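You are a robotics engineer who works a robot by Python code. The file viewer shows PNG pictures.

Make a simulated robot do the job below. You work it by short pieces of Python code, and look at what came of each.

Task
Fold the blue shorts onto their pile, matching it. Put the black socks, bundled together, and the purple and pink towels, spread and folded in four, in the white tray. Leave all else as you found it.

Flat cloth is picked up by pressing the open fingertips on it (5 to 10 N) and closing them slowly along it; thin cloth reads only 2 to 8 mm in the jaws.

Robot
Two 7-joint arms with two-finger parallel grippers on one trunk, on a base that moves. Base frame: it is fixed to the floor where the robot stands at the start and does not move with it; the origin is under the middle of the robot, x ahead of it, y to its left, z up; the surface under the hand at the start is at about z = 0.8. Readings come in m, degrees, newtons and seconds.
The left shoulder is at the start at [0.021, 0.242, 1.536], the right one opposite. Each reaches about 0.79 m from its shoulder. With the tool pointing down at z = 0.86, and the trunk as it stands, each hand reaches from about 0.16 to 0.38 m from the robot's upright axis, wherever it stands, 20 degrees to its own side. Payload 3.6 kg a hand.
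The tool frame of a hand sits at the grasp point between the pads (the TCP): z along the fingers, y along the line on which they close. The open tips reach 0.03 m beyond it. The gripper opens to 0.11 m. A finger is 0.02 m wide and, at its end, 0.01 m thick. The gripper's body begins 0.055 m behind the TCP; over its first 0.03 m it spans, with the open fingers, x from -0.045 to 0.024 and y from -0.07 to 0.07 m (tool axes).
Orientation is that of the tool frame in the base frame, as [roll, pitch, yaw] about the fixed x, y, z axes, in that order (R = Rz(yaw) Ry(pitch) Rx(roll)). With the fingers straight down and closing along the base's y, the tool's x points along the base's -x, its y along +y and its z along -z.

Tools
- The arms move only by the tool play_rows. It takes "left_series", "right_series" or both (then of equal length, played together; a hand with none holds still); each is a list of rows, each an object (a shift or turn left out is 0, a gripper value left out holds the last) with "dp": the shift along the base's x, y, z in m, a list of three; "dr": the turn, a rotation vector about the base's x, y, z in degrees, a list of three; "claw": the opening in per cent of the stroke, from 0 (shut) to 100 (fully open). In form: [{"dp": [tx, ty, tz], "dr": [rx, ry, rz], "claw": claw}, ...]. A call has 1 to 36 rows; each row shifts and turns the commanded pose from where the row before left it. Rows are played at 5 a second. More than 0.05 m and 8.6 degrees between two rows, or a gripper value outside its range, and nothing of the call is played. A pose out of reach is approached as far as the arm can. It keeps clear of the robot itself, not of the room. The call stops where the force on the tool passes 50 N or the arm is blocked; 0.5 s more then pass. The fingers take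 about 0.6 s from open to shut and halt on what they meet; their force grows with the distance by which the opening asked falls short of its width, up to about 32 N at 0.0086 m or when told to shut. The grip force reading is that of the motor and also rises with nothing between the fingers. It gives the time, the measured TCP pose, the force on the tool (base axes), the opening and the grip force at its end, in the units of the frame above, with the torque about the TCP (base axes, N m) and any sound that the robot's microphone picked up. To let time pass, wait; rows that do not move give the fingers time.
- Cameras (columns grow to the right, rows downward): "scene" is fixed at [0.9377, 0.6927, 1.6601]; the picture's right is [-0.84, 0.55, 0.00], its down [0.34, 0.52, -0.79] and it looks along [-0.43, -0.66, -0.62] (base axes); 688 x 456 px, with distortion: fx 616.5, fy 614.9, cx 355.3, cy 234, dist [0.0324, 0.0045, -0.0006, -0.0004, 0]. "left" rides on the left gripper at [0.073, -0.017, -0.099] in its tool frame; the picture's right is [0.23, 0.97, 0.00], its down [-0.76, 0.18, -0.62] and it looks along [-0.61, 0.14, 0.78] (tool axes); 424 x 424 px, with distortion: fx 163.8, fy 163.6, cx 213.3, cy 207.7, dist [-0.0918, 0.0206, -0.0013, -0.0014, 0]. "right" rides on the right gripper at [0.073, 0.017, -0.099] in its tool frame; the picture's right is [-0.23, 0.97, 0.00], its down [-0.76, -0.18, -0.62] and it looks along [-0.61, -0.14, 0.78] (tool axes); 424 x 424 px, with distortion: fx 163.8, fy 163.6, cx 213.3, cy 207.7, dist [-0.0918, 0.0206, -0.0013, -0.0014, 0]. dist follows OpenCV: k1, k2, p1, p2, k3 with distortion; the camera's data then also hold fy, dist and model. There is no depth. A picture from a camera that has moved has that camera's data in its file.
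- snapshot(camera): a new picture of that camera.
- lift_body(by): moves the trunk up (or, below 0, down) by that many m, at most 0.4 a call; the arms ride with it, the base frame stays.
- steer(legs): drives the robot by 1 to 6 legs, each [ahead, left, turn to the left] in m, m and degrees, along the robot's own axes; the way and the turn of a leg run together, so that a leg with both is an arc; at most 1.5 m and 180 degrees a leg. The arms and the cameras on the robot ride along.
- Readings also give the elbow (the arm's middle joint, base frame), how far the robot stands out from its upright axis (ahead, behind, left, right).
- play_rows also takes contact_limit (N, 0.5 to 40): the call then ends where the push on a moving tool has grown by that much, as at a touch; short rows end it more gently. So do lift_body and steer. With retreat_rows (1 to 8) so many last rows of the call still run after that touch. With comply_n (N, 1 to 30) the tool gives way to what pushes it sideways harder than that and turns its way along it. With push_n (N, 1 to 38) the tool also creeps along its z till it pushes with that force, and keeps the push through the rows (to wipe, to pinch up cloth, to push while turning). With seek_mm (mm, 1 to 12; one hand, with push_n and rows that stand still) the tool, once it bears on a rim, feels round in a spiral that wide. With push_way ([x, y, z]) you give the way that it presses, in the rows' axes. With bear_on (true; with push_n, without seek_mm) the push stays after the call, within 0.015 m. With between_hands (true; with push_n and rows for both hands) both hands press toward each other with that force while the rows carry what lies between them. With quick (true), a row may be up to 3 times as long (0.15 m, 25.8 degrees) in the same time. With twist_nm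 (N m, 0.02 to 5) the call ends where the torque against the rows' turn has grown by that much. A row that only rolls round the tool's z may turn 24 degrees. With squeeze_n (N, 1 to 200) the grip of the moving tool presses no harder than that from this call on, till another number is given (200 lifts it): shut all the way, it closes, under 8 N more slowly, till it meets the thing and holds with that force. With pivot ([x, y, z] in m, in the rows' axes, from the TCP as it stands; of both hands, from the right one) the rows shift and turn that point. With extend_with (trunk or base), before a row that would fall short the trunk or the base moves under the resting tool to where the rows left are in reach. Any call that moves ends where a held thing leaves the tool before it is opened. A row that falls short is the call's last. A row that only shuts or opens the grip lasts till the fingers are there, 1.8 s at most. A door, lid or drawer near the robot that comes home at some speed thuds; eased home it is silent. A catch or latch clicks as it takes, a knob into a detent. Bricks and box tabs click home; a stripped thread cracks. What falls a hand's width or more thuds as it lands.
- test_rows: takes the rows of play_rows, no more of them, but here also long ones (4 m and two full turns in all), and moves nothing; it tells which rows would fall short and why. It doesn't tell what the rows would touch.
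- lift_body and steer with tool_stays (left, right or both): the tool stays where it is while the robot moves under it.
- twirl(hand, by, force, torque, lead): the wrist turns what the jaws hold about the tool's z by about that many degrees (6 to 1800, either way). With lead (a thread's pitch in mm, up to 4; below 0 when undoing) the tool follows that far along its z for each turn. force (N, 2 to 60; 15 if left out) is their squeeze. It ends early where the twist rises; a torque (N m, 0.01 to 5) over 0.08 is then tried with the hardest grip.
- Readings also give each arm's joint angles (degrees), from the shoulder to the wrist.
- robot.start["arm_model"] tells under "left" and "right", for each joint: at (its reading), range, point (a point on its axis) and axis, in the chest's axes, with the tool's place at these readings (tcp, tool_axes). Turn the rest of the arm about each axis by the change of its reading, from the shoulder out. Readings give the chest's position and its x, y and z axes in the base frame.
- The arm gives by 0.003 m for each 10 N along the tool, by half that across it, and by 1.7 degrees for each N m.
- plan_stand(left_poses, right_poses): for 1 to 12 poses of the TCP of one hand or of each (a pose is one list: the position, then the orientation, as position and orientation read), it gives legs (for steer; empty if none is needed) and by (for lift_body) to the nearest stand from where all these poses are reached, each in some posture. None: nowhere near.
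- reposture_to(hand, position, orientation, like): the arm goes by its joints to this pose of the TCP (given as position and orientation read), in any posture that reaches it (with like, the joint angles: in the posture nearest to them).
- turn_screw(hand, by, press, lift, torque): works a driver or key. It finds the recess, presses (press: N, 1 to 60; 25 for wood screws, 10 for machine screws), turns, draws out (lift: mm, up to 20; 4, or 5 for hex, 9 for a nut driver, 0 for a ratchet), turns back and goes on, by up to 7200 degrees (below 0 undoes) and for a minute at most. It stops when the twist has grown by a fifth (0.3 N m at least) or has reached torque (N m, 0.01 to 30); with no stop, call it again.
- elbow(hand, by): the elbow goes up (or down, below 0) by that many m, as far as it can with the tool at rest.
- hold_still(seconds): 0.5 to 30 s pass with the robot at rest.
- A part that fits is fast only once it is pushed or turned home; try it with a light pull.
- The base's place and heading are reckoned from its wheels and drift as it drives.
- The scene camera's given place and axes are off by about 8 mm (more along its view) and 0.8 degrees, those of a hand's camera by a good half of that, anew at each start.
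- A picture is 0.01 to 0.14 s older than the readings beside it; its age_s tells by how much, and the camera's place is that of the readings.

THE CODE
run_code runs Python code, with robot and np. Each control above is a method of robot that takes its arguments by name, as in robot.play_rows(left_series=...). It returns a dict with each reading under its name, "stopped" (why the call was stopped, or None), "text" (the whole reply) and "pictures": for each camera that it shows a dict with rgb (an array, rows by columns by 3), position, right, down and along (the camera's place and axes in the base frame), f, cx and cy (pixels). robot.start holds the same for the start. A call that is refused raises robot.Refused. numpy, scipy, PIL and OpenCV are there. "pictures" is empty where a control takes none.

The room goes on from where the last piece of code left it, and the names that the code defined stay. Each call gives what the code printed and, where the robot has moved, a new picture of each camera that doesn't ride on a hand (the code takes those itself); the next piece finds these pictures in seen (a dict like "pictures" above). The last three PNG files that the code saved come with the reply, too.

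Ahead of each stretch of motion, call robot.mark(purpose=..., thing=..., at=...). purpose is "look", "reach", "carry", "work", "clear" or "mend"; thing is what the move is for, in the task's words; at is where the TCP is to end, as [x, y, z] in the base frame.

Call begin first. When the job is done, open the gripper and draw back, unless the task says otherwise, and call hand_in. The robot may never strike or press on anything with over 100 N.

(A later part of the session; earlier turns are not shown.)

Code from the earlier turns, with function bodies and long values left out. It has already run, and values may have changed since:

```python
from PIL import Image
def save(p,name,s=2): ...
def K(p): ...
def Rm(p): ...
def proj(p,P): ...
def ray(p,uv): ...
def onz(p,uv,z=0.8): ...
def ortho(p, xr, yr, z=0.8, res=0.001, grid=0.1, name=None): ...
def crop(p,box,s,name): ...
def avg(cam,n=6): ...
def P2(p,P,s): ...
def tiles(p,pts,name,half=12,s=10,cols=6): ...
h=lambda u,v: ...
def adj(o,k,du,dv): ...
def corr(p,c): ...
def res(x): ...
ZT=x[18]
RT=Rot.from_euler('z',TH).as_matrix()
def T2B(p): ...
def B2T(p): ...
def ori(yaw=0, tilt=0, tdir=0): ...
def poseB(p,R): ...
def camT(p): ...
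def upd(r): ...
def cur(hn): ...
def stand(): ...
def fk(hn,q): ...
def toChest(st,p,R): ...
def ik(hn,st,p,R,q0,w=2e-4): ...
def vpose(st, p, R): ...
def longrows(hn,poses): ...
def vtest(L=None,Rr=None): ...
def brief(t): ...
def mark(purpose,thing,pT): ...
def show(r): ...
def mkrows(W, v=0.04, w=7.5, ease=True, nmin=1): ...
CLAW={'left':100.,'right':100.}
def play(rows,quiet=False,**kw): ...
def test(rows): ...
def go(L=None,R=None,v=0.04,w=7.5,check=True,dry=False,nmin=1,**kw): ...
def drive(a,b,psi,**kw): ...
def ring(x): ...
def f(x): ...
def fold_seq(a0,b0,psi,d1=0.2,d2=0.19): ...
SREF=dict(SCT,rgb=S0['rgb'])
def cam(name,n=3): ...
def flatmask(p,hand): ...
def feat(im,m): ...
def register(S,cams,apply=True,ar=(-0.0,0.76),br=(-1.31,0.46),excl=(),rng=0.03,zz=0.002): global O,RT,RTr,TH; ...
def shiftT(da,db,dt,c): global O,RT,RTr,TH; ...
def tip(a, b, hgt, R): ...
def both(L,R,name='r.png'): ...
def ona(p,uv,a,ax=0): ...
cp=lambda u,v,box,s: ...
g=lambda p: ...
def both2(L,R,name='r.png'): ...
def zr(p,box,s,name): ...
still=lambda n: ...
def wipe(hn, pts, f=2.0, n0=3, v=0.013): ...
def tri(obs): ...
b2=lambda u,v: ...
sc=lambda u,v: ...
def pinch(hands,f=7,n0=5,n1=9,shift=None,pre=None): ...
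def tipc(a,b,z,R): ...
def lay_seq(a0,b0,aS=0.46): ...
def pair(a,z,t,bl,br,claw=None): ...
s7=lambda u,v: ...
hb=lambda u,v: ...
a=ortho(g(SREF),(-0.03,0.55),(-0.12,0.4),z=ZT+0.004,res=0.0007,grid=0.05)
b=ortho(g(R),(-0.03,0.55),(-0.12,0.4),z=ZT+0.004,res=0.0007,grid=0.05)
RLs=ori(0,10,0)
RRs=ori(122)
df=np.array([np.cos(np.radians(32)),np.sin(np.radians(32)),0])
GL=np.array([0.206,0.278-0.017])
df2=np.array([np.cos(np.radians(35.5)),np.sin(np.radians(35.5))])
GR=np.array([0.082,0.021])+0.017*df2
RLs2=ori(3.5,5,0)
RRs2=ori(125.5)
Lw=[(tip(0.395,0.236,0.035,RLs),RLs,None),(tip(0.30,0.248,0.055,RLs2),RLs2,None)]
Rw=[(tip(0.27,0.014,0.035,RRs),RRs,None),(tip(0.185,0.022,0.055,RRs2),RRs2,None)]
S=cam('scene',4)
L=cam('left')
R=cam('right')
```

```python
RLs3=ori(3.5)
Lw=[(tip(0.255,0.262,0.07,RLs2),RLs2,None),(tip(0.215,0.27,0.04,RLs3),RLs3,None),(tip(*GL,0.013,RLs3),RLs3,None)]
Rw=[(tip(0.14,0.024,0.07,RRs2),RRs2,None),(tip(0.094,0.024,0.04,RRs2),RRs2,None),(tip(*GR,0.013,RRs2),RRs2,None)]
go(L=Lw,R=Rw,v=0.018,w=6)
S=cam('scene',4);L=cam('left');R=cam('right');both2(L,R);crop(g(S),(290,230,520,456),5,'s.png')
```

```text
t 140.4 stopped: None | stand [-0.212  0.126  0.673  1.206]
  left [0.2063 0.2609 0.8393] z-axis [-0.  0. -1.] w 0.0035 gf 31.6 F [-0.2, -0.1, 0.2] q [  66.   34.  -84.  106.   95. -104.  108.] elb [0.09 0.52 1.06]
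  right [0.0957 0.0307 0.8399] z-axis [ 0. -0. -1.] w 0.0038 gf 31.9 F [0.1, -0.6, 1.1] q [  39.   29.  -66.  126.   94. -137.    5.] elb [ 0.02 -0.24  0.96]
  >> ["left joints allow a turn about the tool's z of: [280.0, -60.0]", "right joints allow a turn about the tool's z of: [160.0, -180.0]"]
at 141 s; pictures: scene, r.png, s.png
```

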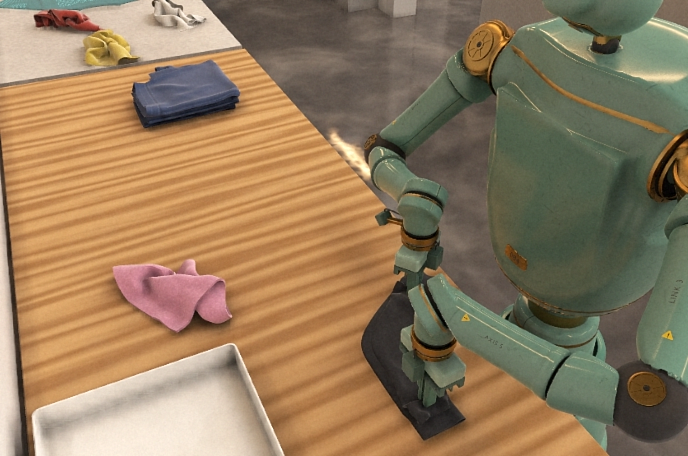

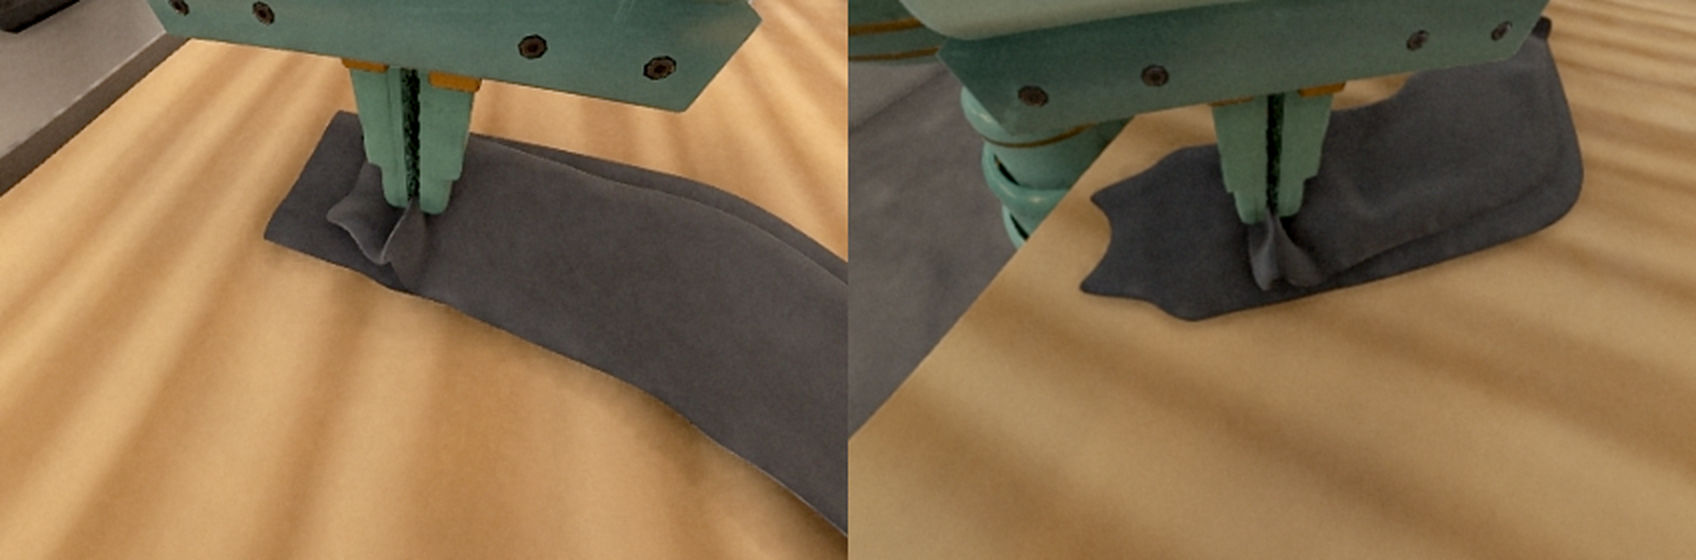

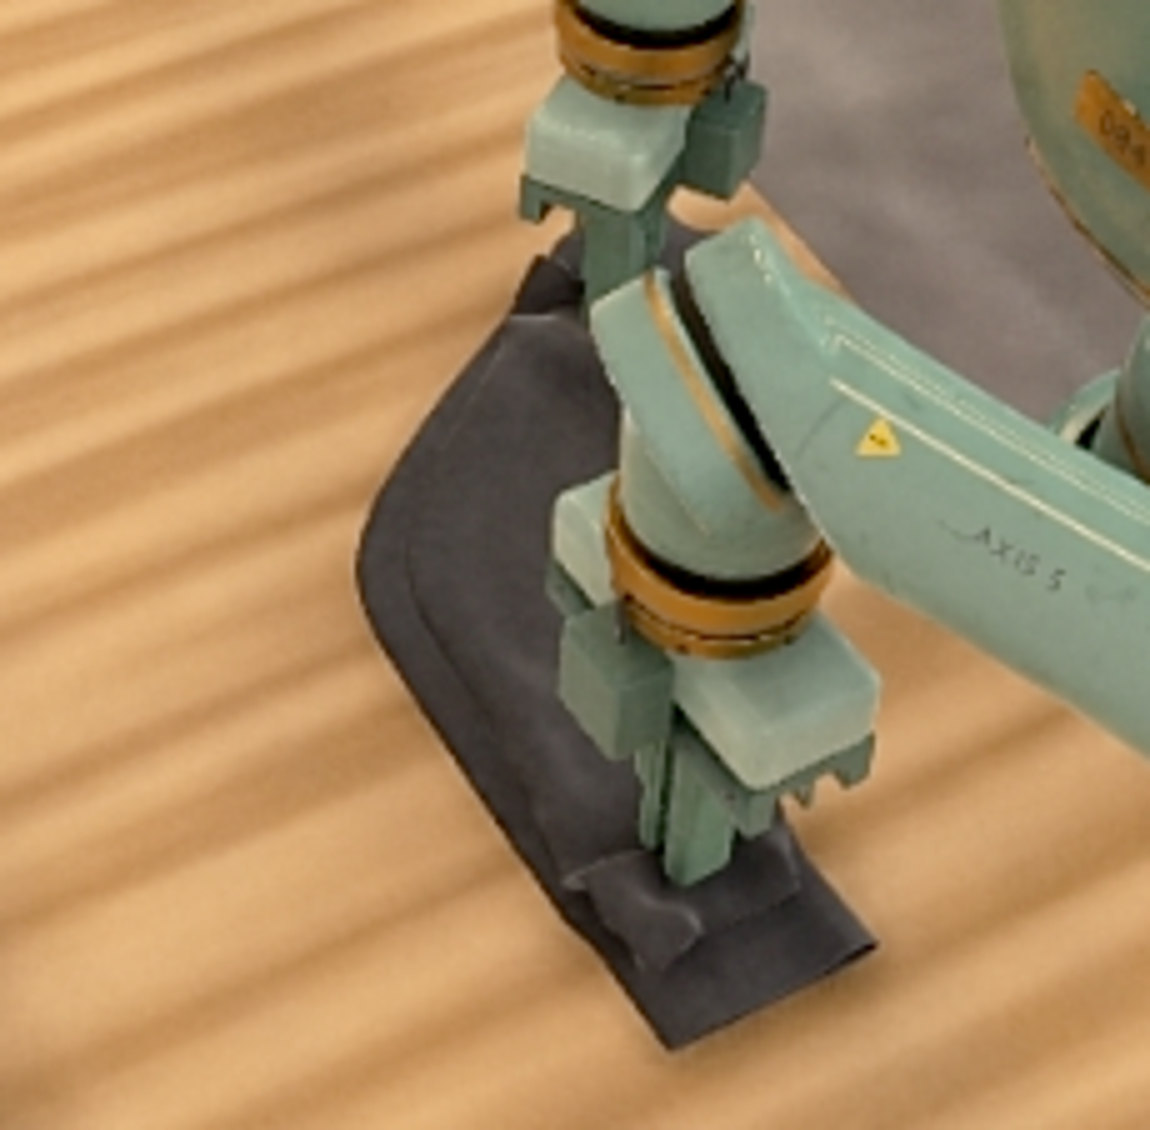

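```python
pl,Rl=cur('left');pr,Rr_=cur('right')
RLh=ori(-27.5); RRr=ori(95,15,80)
CLAW['left']=CLAW['right']=4
d2=np.r_[df2,0]
Lw=[(pl+[0,0.015,-0.002],Rl,36),(pl+[0,0.015,0.04],Rl,42),(tip(0.2,0.15,0.07,RLh),RLh,50),(tip(0.192,0.114,0.018,RLh),RLh,50)]
Rw=[(pr-0.015*d2+[0,0,-0.002],Rr_,36),(pr-0.015*d2+[0,0,0.04],Rr_,42),([0.16,-0.08,0.94],RRr,50),([0.22,-0.12,0.96],RRr,50)]
mark('clear','black socks',Lw[1][0])
go(L=Lw[:1],R=Rw[:1],nmin=4,quiet=True)
mark('reach','black socks',Lw[-1][0])
go(L=Lw[1:],R=Rw[1:],v=0.03,w=7)
S=cam('scene',4);L=cam('left');R=cam('right');both2(L,R);crop(g(S),(290,230,520,456),5,'s.png')
ortho(g(R),(-0.03,0.4),(-0.12,0.4),z=ZT+0.006,res=0.0006,grid=0.05,name='l.png');
```

```text
t 144.2 stopped: None | stand [-0.212  0.126  0.673  1.206]
  left [0.1914 0.1141 0.8443] z-axis [ 0. -0. -1.] w 0.0534 gf 0.0 F [-0.2, -0.3, 0.0] q [  68.   10.  -87.   94.   96. -109.   90.] elb [0.13 0.4  1.05]
  right [ 0.2205 -0.1205  0.96  ] z-axis [ 0.04  0.26 -0.97] w 0.0536 gf 0.0 F [-0.1, -0.2, -0.2] q [  45.   52.  -35.  117.  117. -121.   -5.] elb [ 0.   -0.35  1.05]
  >> ["left joints allow a turn about the tool's z of: [260.0, -80.0]", "right joints allow a turn about the tool's z of: [180.0, -190.0]"]
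at 144 s; pictures: scene, r.png, s.png, l.png
```

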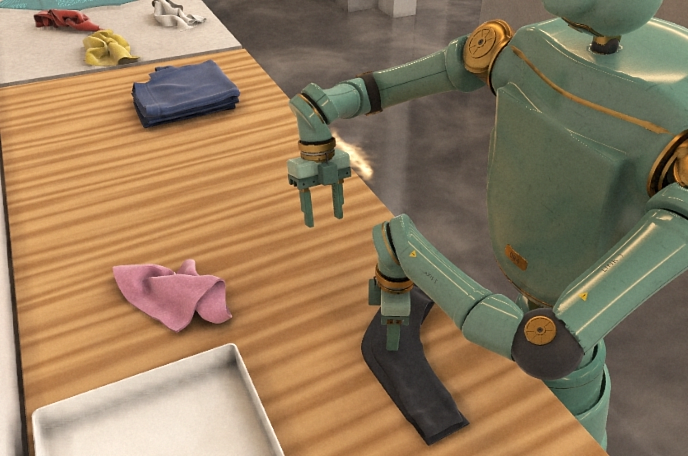

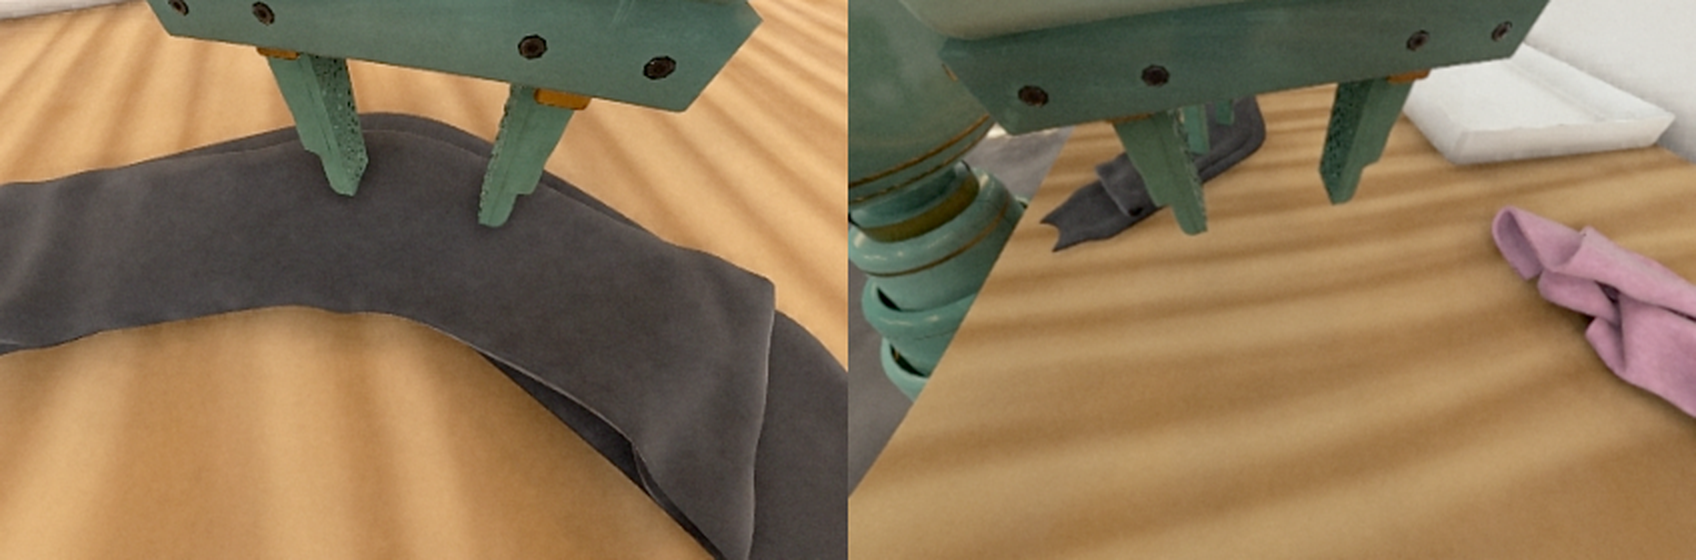

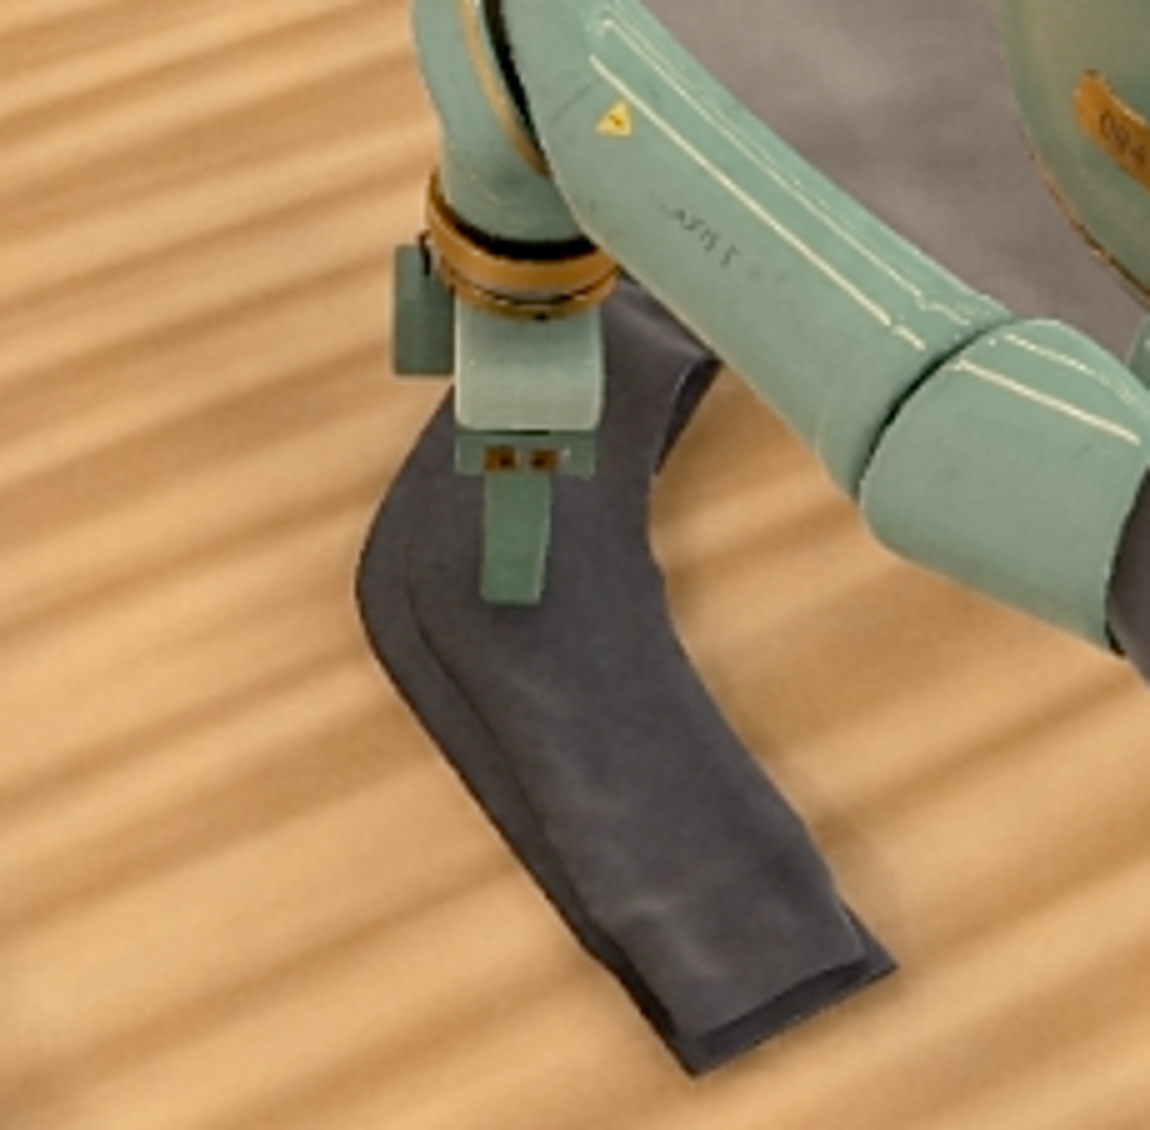

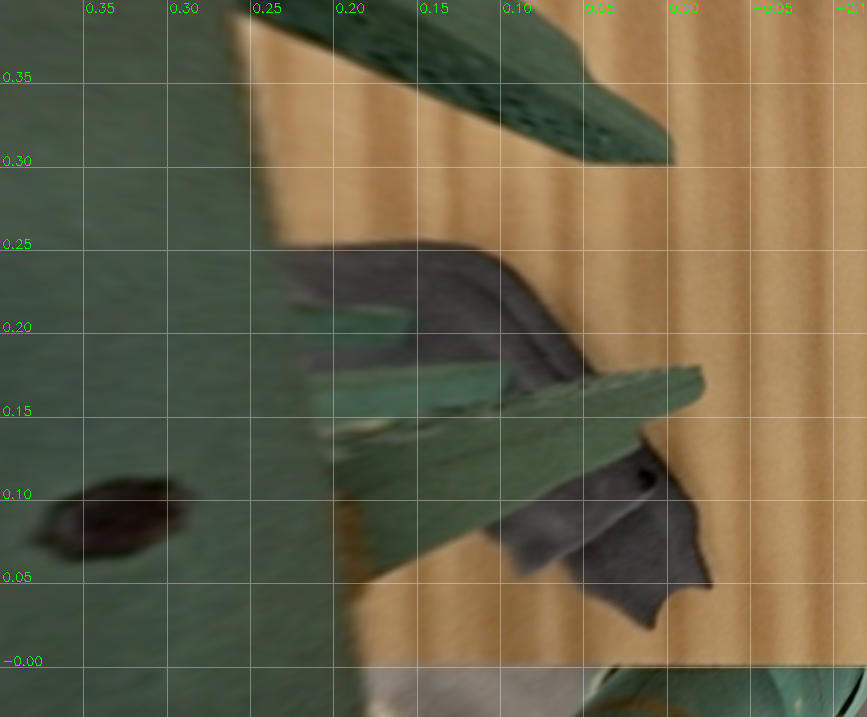

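```python
mark('work','black socks',tip(0.192,0.114,0.006,RLh))
pinch(['left'],f=10,n0=4,n1=8)
Ra=ori(-60,5,0);Rb=ori(-100,30,0)
mark('work','black socks',tipc(0.42,0.27,1.045,Rb))
go(L=[(tipc(0.195,0.12,0.90,RLh),RLh,None),(tipc(0.26,0.17,1.02,Ra),Ra,None),(tipc(0.41,0.27,1.045,Rb),Rb,None)],v=0.03,w=6)
S=cam('scene',1);L=cam('left',1);R=cam('right',1);both(g(L),g(R));crop(g(S),(200,180,520,456),4,'s.png')
```

```text
t 152.1 stopped: None | stand [-0.212  0.126  0.673  1.206]
  left [0.1922 0.1133 0.8341] z-axis [ 0.01 -0.   -1.  ] w 0.0081 gf 6.2 F [0.0, 0.2, 9.0] q [  67.   10.  -87.   92.   94. -108.   89.] elb [0.12 0.4  1.04]
  right [ 0.2198 -0.1203  0.9597] z-axis [ 0.04  0.26 -0.97] w 0.0536 gf 0.1 F [0.1, -0.6, -0.3] q [  45.   52.  -35.  118.  117. -121.   -5.] elb [ 0.   -0.35  1.05]
  >> ["left joints allow a turn about the tool's z of: [260.0, -80.0]"]
t 156.1 stopped: None | stand [-0.212  0.126  0.673  1.205]
  left [0.3957 0.2709 1.0675] z-axis [ 0.5   0.01 -0.87] w 0.0075 gf 5.0 F [-0.1, -0.3, 0.0] q [  74.   22.  -50.   93.   86. -126.   -8.] elb [0.14 0.47 1.1 ]
  right [ 0.2203 -0.12    0.9593] z-axis [ 0.04  0.26 -0.97] w 0.0536 gf 0.0 F [0.2, -0.8, -0.1] q [  45.   52.  -35.  118.  117. -121.   -5.] elb [ 0.   -0.35  1.05]
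  >> ["left joints allow a turn about the tool's z of: [160.0, -180.0]"]
at 157 s; pictures: scene, r.png, s.png
```

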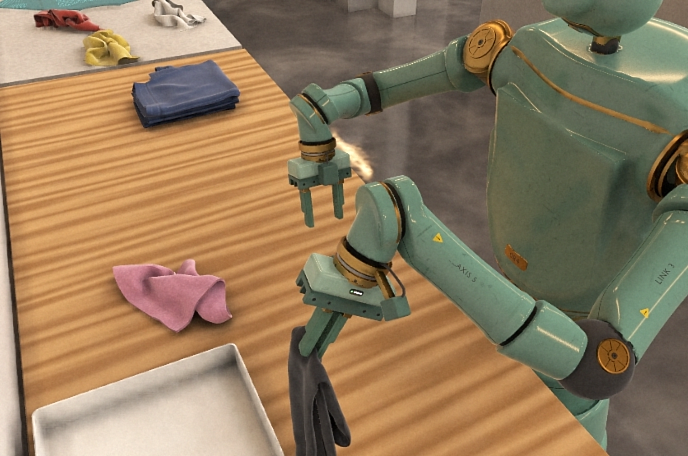

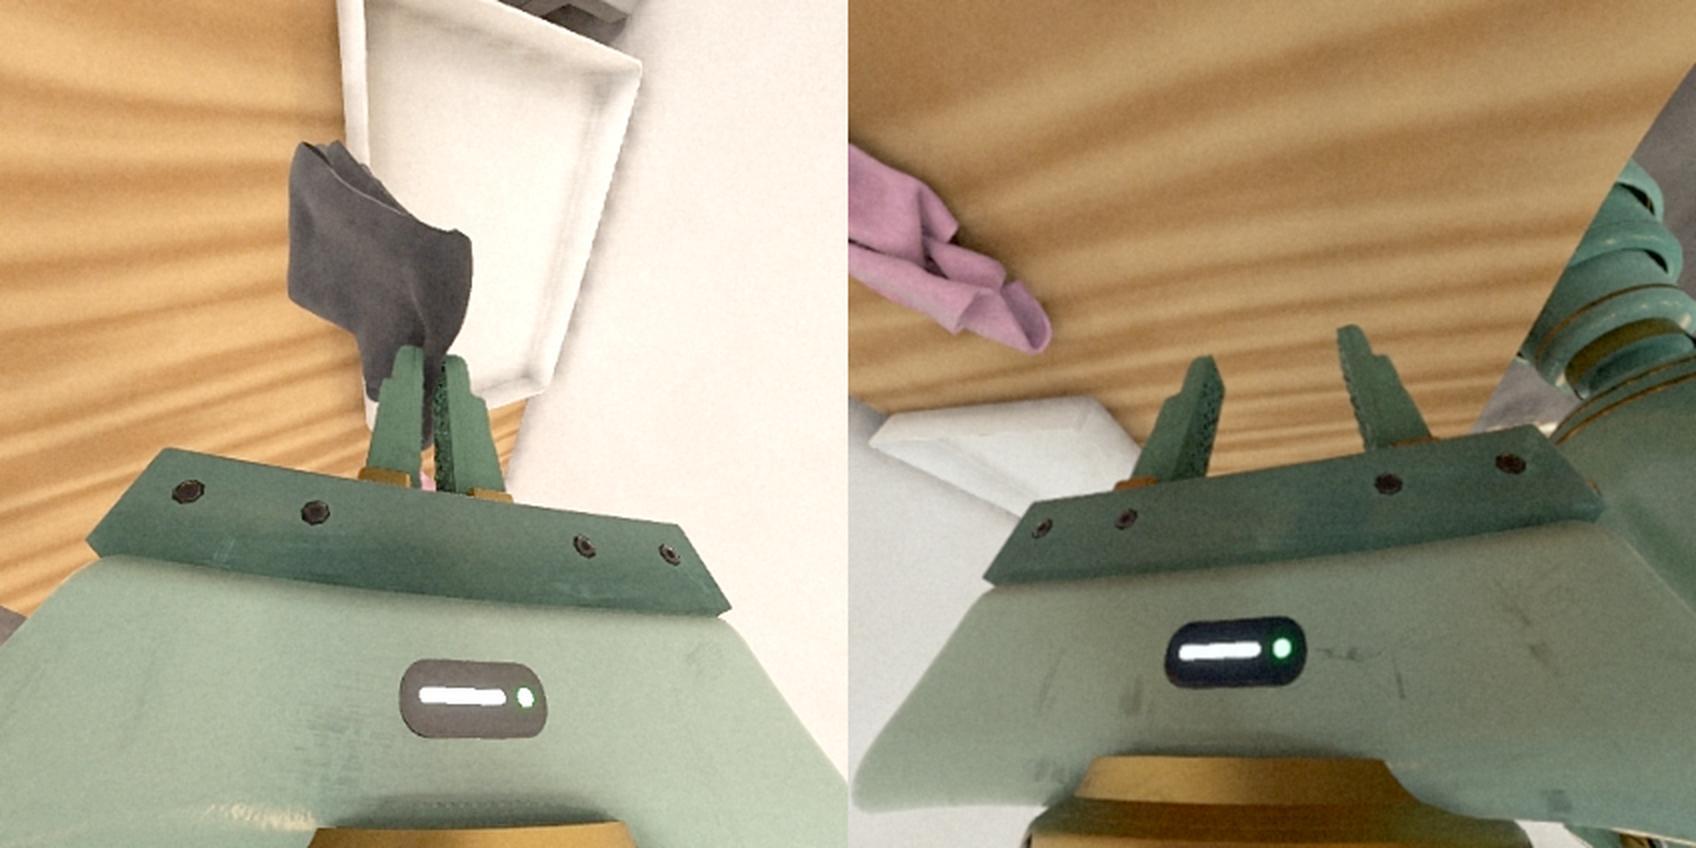

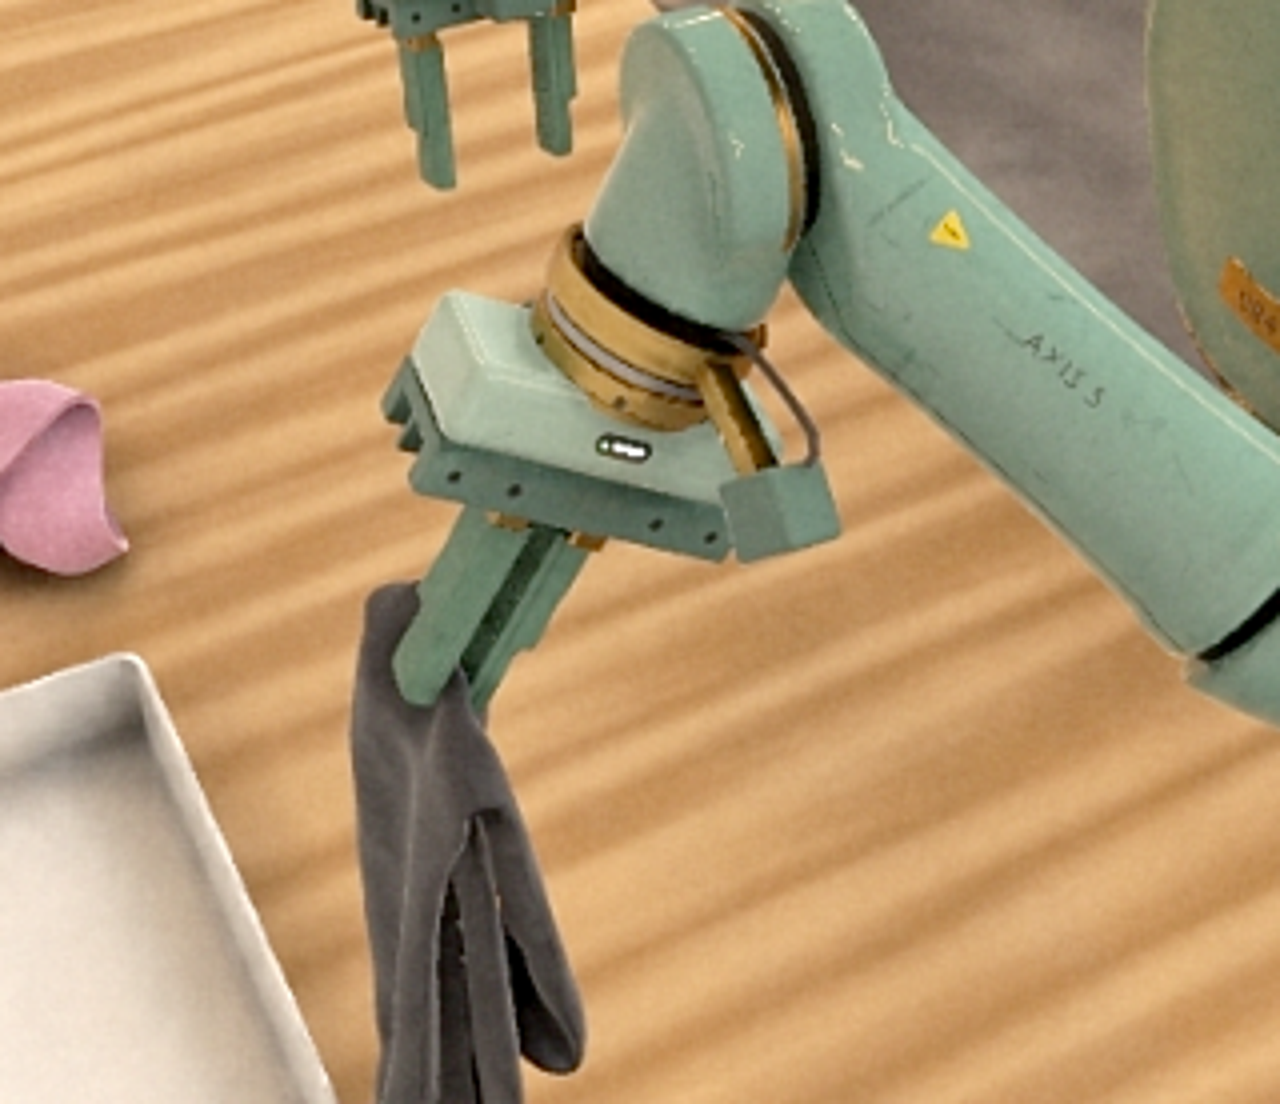

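```python
def pinch(hands,f=7,n0=5,n1=9,shift=None,pre=None):
    rows={}
    for hn in hands:
        c0=CLAW[hn]; sh=np.zeros(3) if not shift or hn not in shift else RT@np.array(shift[hn],float)/n1
        r0=still(n0)
        if pre and hn in pre: r0[0]={'dp':[float(v) for v in RT@np.array(pre[hn],float)]}
        cs=list(np.linspace(c0,14,n1)[1:])+[0]
        # a hair of turn keeps the rows at their 0.2 s
        rows[hn+'_series']=r0+[{'dp':[float(v) for v in sh],'claw':float(c)} for c in cs]+[{'dp':[0,0,0],'claw':0}]
    return play(rows,push_n=f,push_way=[0,0,-1])
def lp(a,b,z,t,yaw=-100,claw=None,td=0): R_=ori(yaw,t,td); return (tipc(a,b,z,R_),R_,claw)
rows=mkrows({'left':[lp(0.40,0.27,1.0,38),lp(0.345,0.268,0.94,46),lp(0.27,0.265,0.875,50),lp(0.205,0.26,0.835,48),lp(0.185,0.26,0.824,45)]},v=0.02,w=5)
for r_ in rows['left_series']: r_['claw']=0
print(test(rows)); mark('work','black socks',lp(0.185,0.26,0.824,45)[0])
if 'every' in test(rows): play(rows)
S=cam('scene',3);L=cam('left');R=cam('right');both(g(L),g(R));crop(g(S),(200,180,520,456),4,'s.png')
```

```text
every row is in reach
t 162.3 stopped: None | stand [-0.212  0.126  0.673  1.205]
  left [0.1631 0.2599 0.845 ] z-axis [ 0.71 -0.   -0.71] w 0.0075 gf 4.0 F [0.5, -0.5, 0.2] q [  27.   38.  -70.  131.   21. -106.    8.] elb [-0.05  0.54  0.96]
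  right [ 0.22   -0.1201  0.9595] z-axis [ 0.04  0.26 -0.97] w 0.0536 gf 0.1 F [0.0, -0.8, -0.2] q [  45.   52.  -35.  118.  117. -121.   -5.] elb [ 0.   -0.35  1.05]
  >> ["left joints allow a turn about the tool's z of: [250.0, -170.0]"]
at 162 s; pictures: scene, r.png, s.png
```

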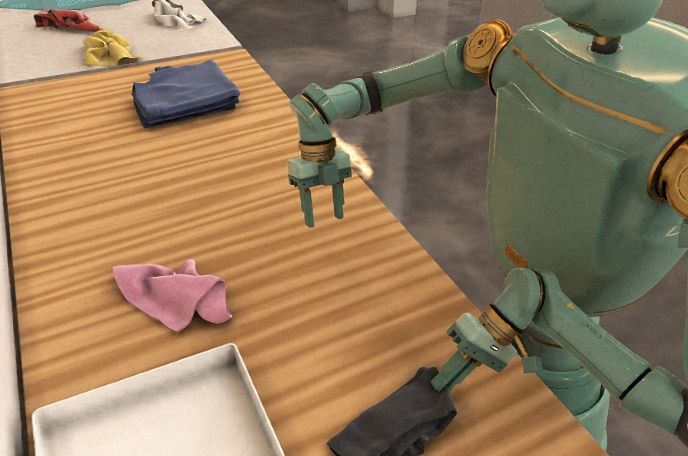

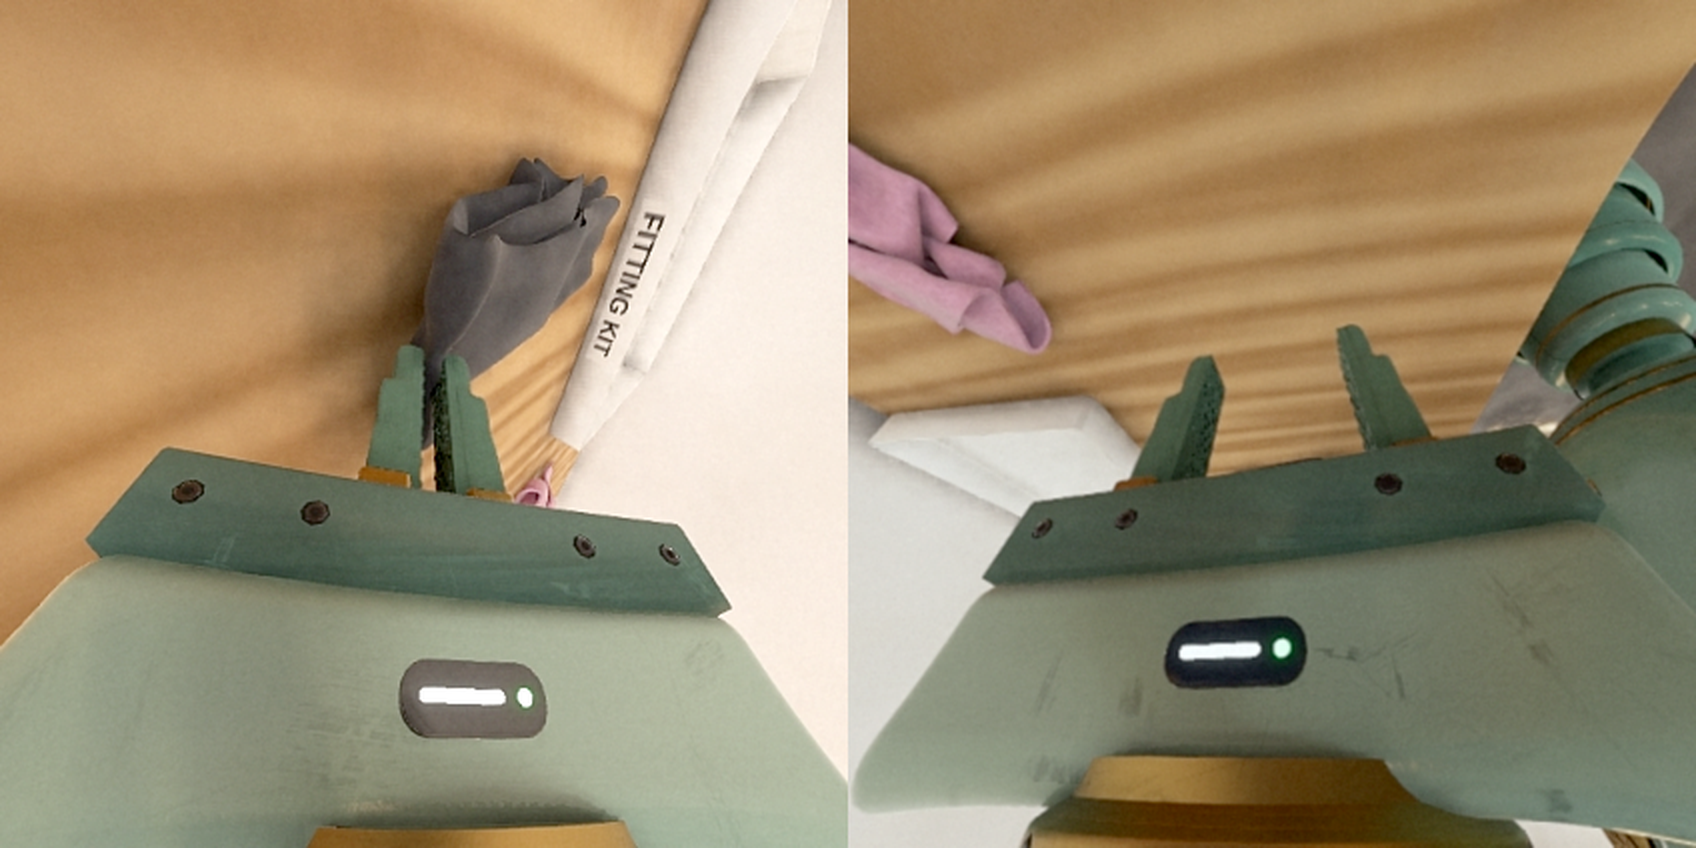

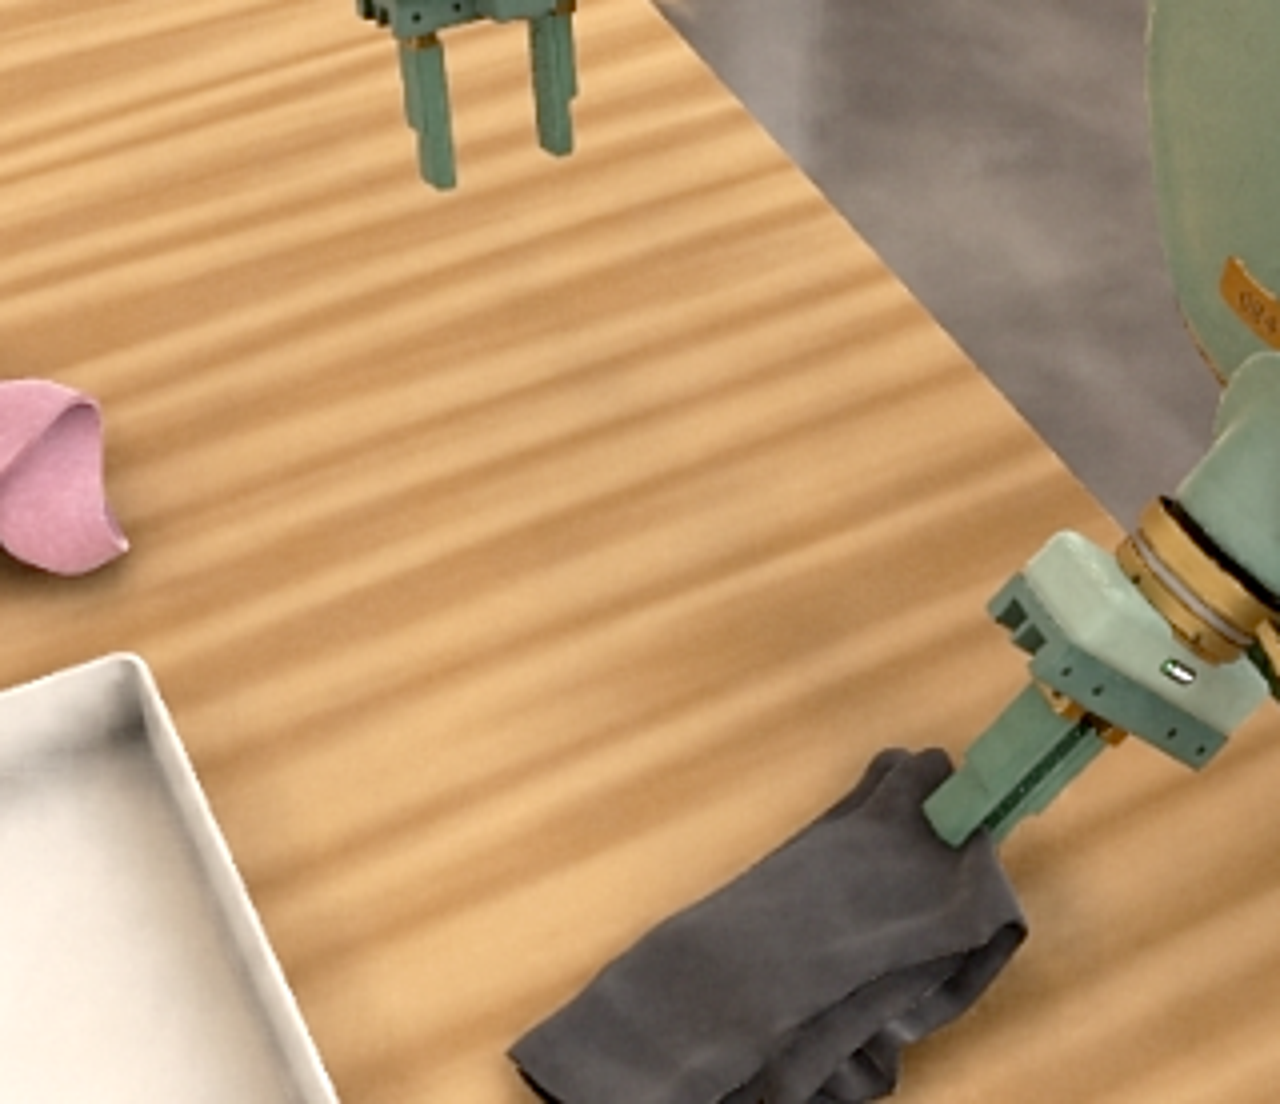

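```python
mark('clear','black socks',lp(0.17,0.26,0.87,25)[0])
CLAW['left']=10
go(L=[lp(0.183,0.26,0.828,44,claw=30)],nmin=3,quiet=True)
mark('reach','black socks',lp(0.27,0.295,0.88,0,-75)[0])
go(L=[lp(0.165,0.26,0.865,28,claw=38),lp(0.21,0.28,0.895,8,-85,claw=55),lp(0.268,0.295,0.875,0,-75,claw=62)],v=0.028,w=7)
S=cam('scene',3);L=cam('left');R=cam('right');both2(L,R)
a=ortho(g(S),(0.1,0.5),(0.1,0.5),z=ZT+0.018,res=0.0006,grid=0.05);b=ortho(g(L),(0.1,0.5),(0.1,0.5),z=ZT+0.018,res=0.0006,grid=0.05)
Image.fromarray(np.hstack([a,b])).save('l.png')
```

```text
t 165.8 stopped: None | stand [-0.212  0.126  0.773  1.206]
  left [0.268  0.295  0.9048] z-axis [-0.01 -0.   -1.  ] w 0.0664 gf 0.0 F [-0.3, -0.3, 0.0] q [  54.   28.  -50.   99.  108. -139.   30.] elb [0.07 0.5  1.02]
  right [ 0.2203 -0.1201  0.9594] z-axis [ 0.04  0.26 -0.97] w 0.0536 gf 0.1 F [0.2, -0.7, -0.2] q [  45.   52.  -35.  117.  117. -121.   -5.] elb [ 0.   -0.35  1.05]
  >> ["left joints allow a turn about the tool's z of: [210.0, -150.0]"]
at 166 s; pictures: scene, r.png, l.png
```

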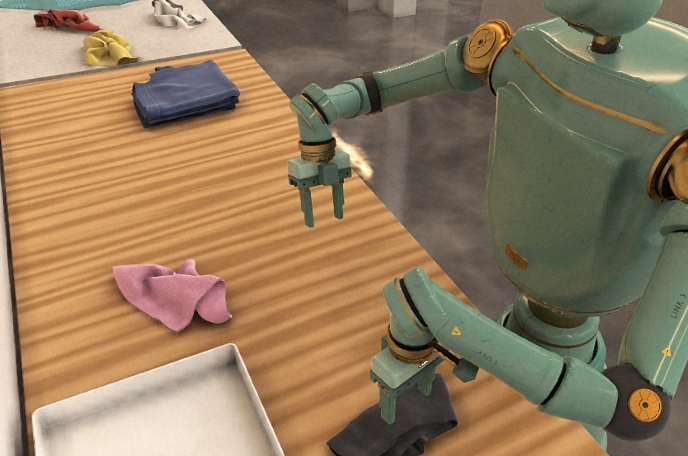

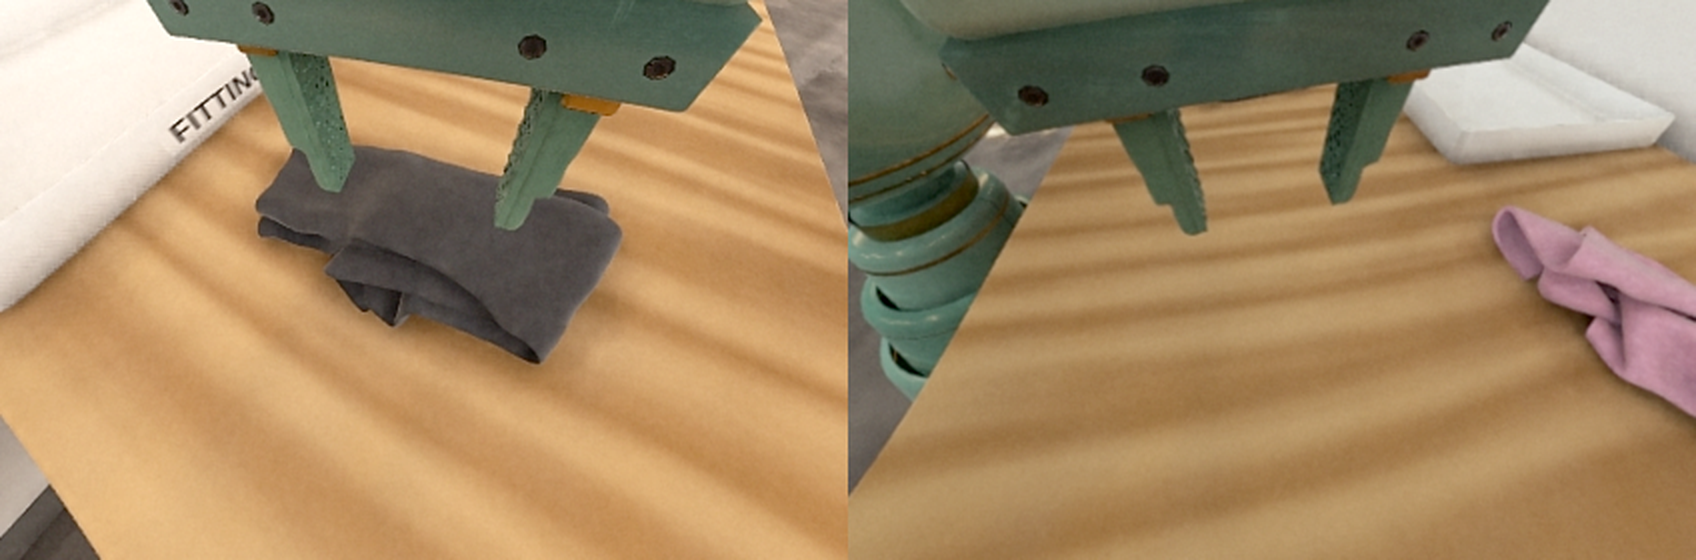

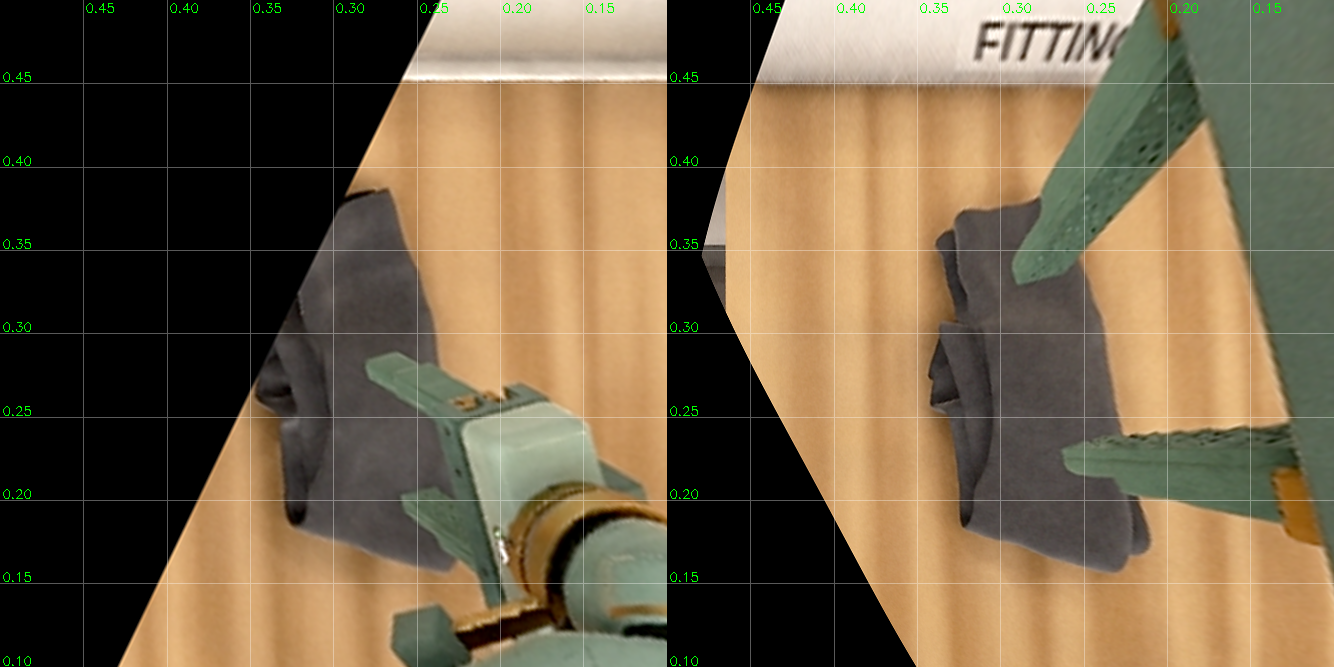

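```python
mark('reach','black socks',lp(0.272,0.286,0.822,0,-80)[0])
go(L=[lp(0.272,0.286,0.826,0,-80,claw=72)],v=0.025,quiet=True)
mark('work','black socks',lp(0.272,0.286,0.81,0,-80)[0])
pinch(['left'],f=10,n0=5,n1=10)
mark('carry','black socks',lp(0.42,0.33,0.97,30,-90)[0])
go(L=[lp(0.274,0.287,0.88,0,-80),lp(0.42,0.33,0.97,30,-90)],v=0.03,w=6)
S=cam('scene',2);L=cam('left',2);R=cam('right',1);both(g(L),g(R));crop(g(S),(150,230,470,456),4,'s.png')
```

```text
t 170.8 stopped: None | stand [-0.212  0.126  0.673  1.205]
  left [0.2714 0.2853 0.8377] z-axis [ 0.01 -0.   -1.  ] w 0.0165 gf 29.7 F [-0.2, -0.2, 9.1] q [  45.   22.  -45.   92.   88. -131.   11.] elb [0.05 0.47 0.98]
  right [ 0.2197 -0.1205  0.9596] z-axis [ 0.04  0.26 -0.97] w 0.0536 gf 0.1 F [0.1, -0.7, 0.0] q [  45.   52.  -35.  118.  117. -121.   -5.] elb [ 0.   -0.35  1.05]
  >> ["left joints allow a turn about the tool's z of: [180.0, -160.0]"]
t 173.0 stopped: None | stand [-0.212  0.126  0.673  1.205]
  left [0.4054 0.3309 0.9925] z-axis [ 0.5   0.   -0.87] w 0.0159 gf 28.5 F [0.0, -0.1, 0.0] q [  58.   23.  -36.   92.   70. -118.  -17.] elb [0.1  0.48 1.03]
  right [ 0.2201 -0.1202  0.9595] z-axis [ 0.04  0.26 -0.97] w 0.0536 gf 0.0 F [0.0, -0.6, -0.1] q [  45.   52.  -35.  118.  117. -121.   -5.] elb [ 0.   -0.35  1.05]
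  >> ["left joints allow a turn about the tool's z of: [160.0, -230.0]"]
at 174 s; pictures: scene, r.png, s.png
```

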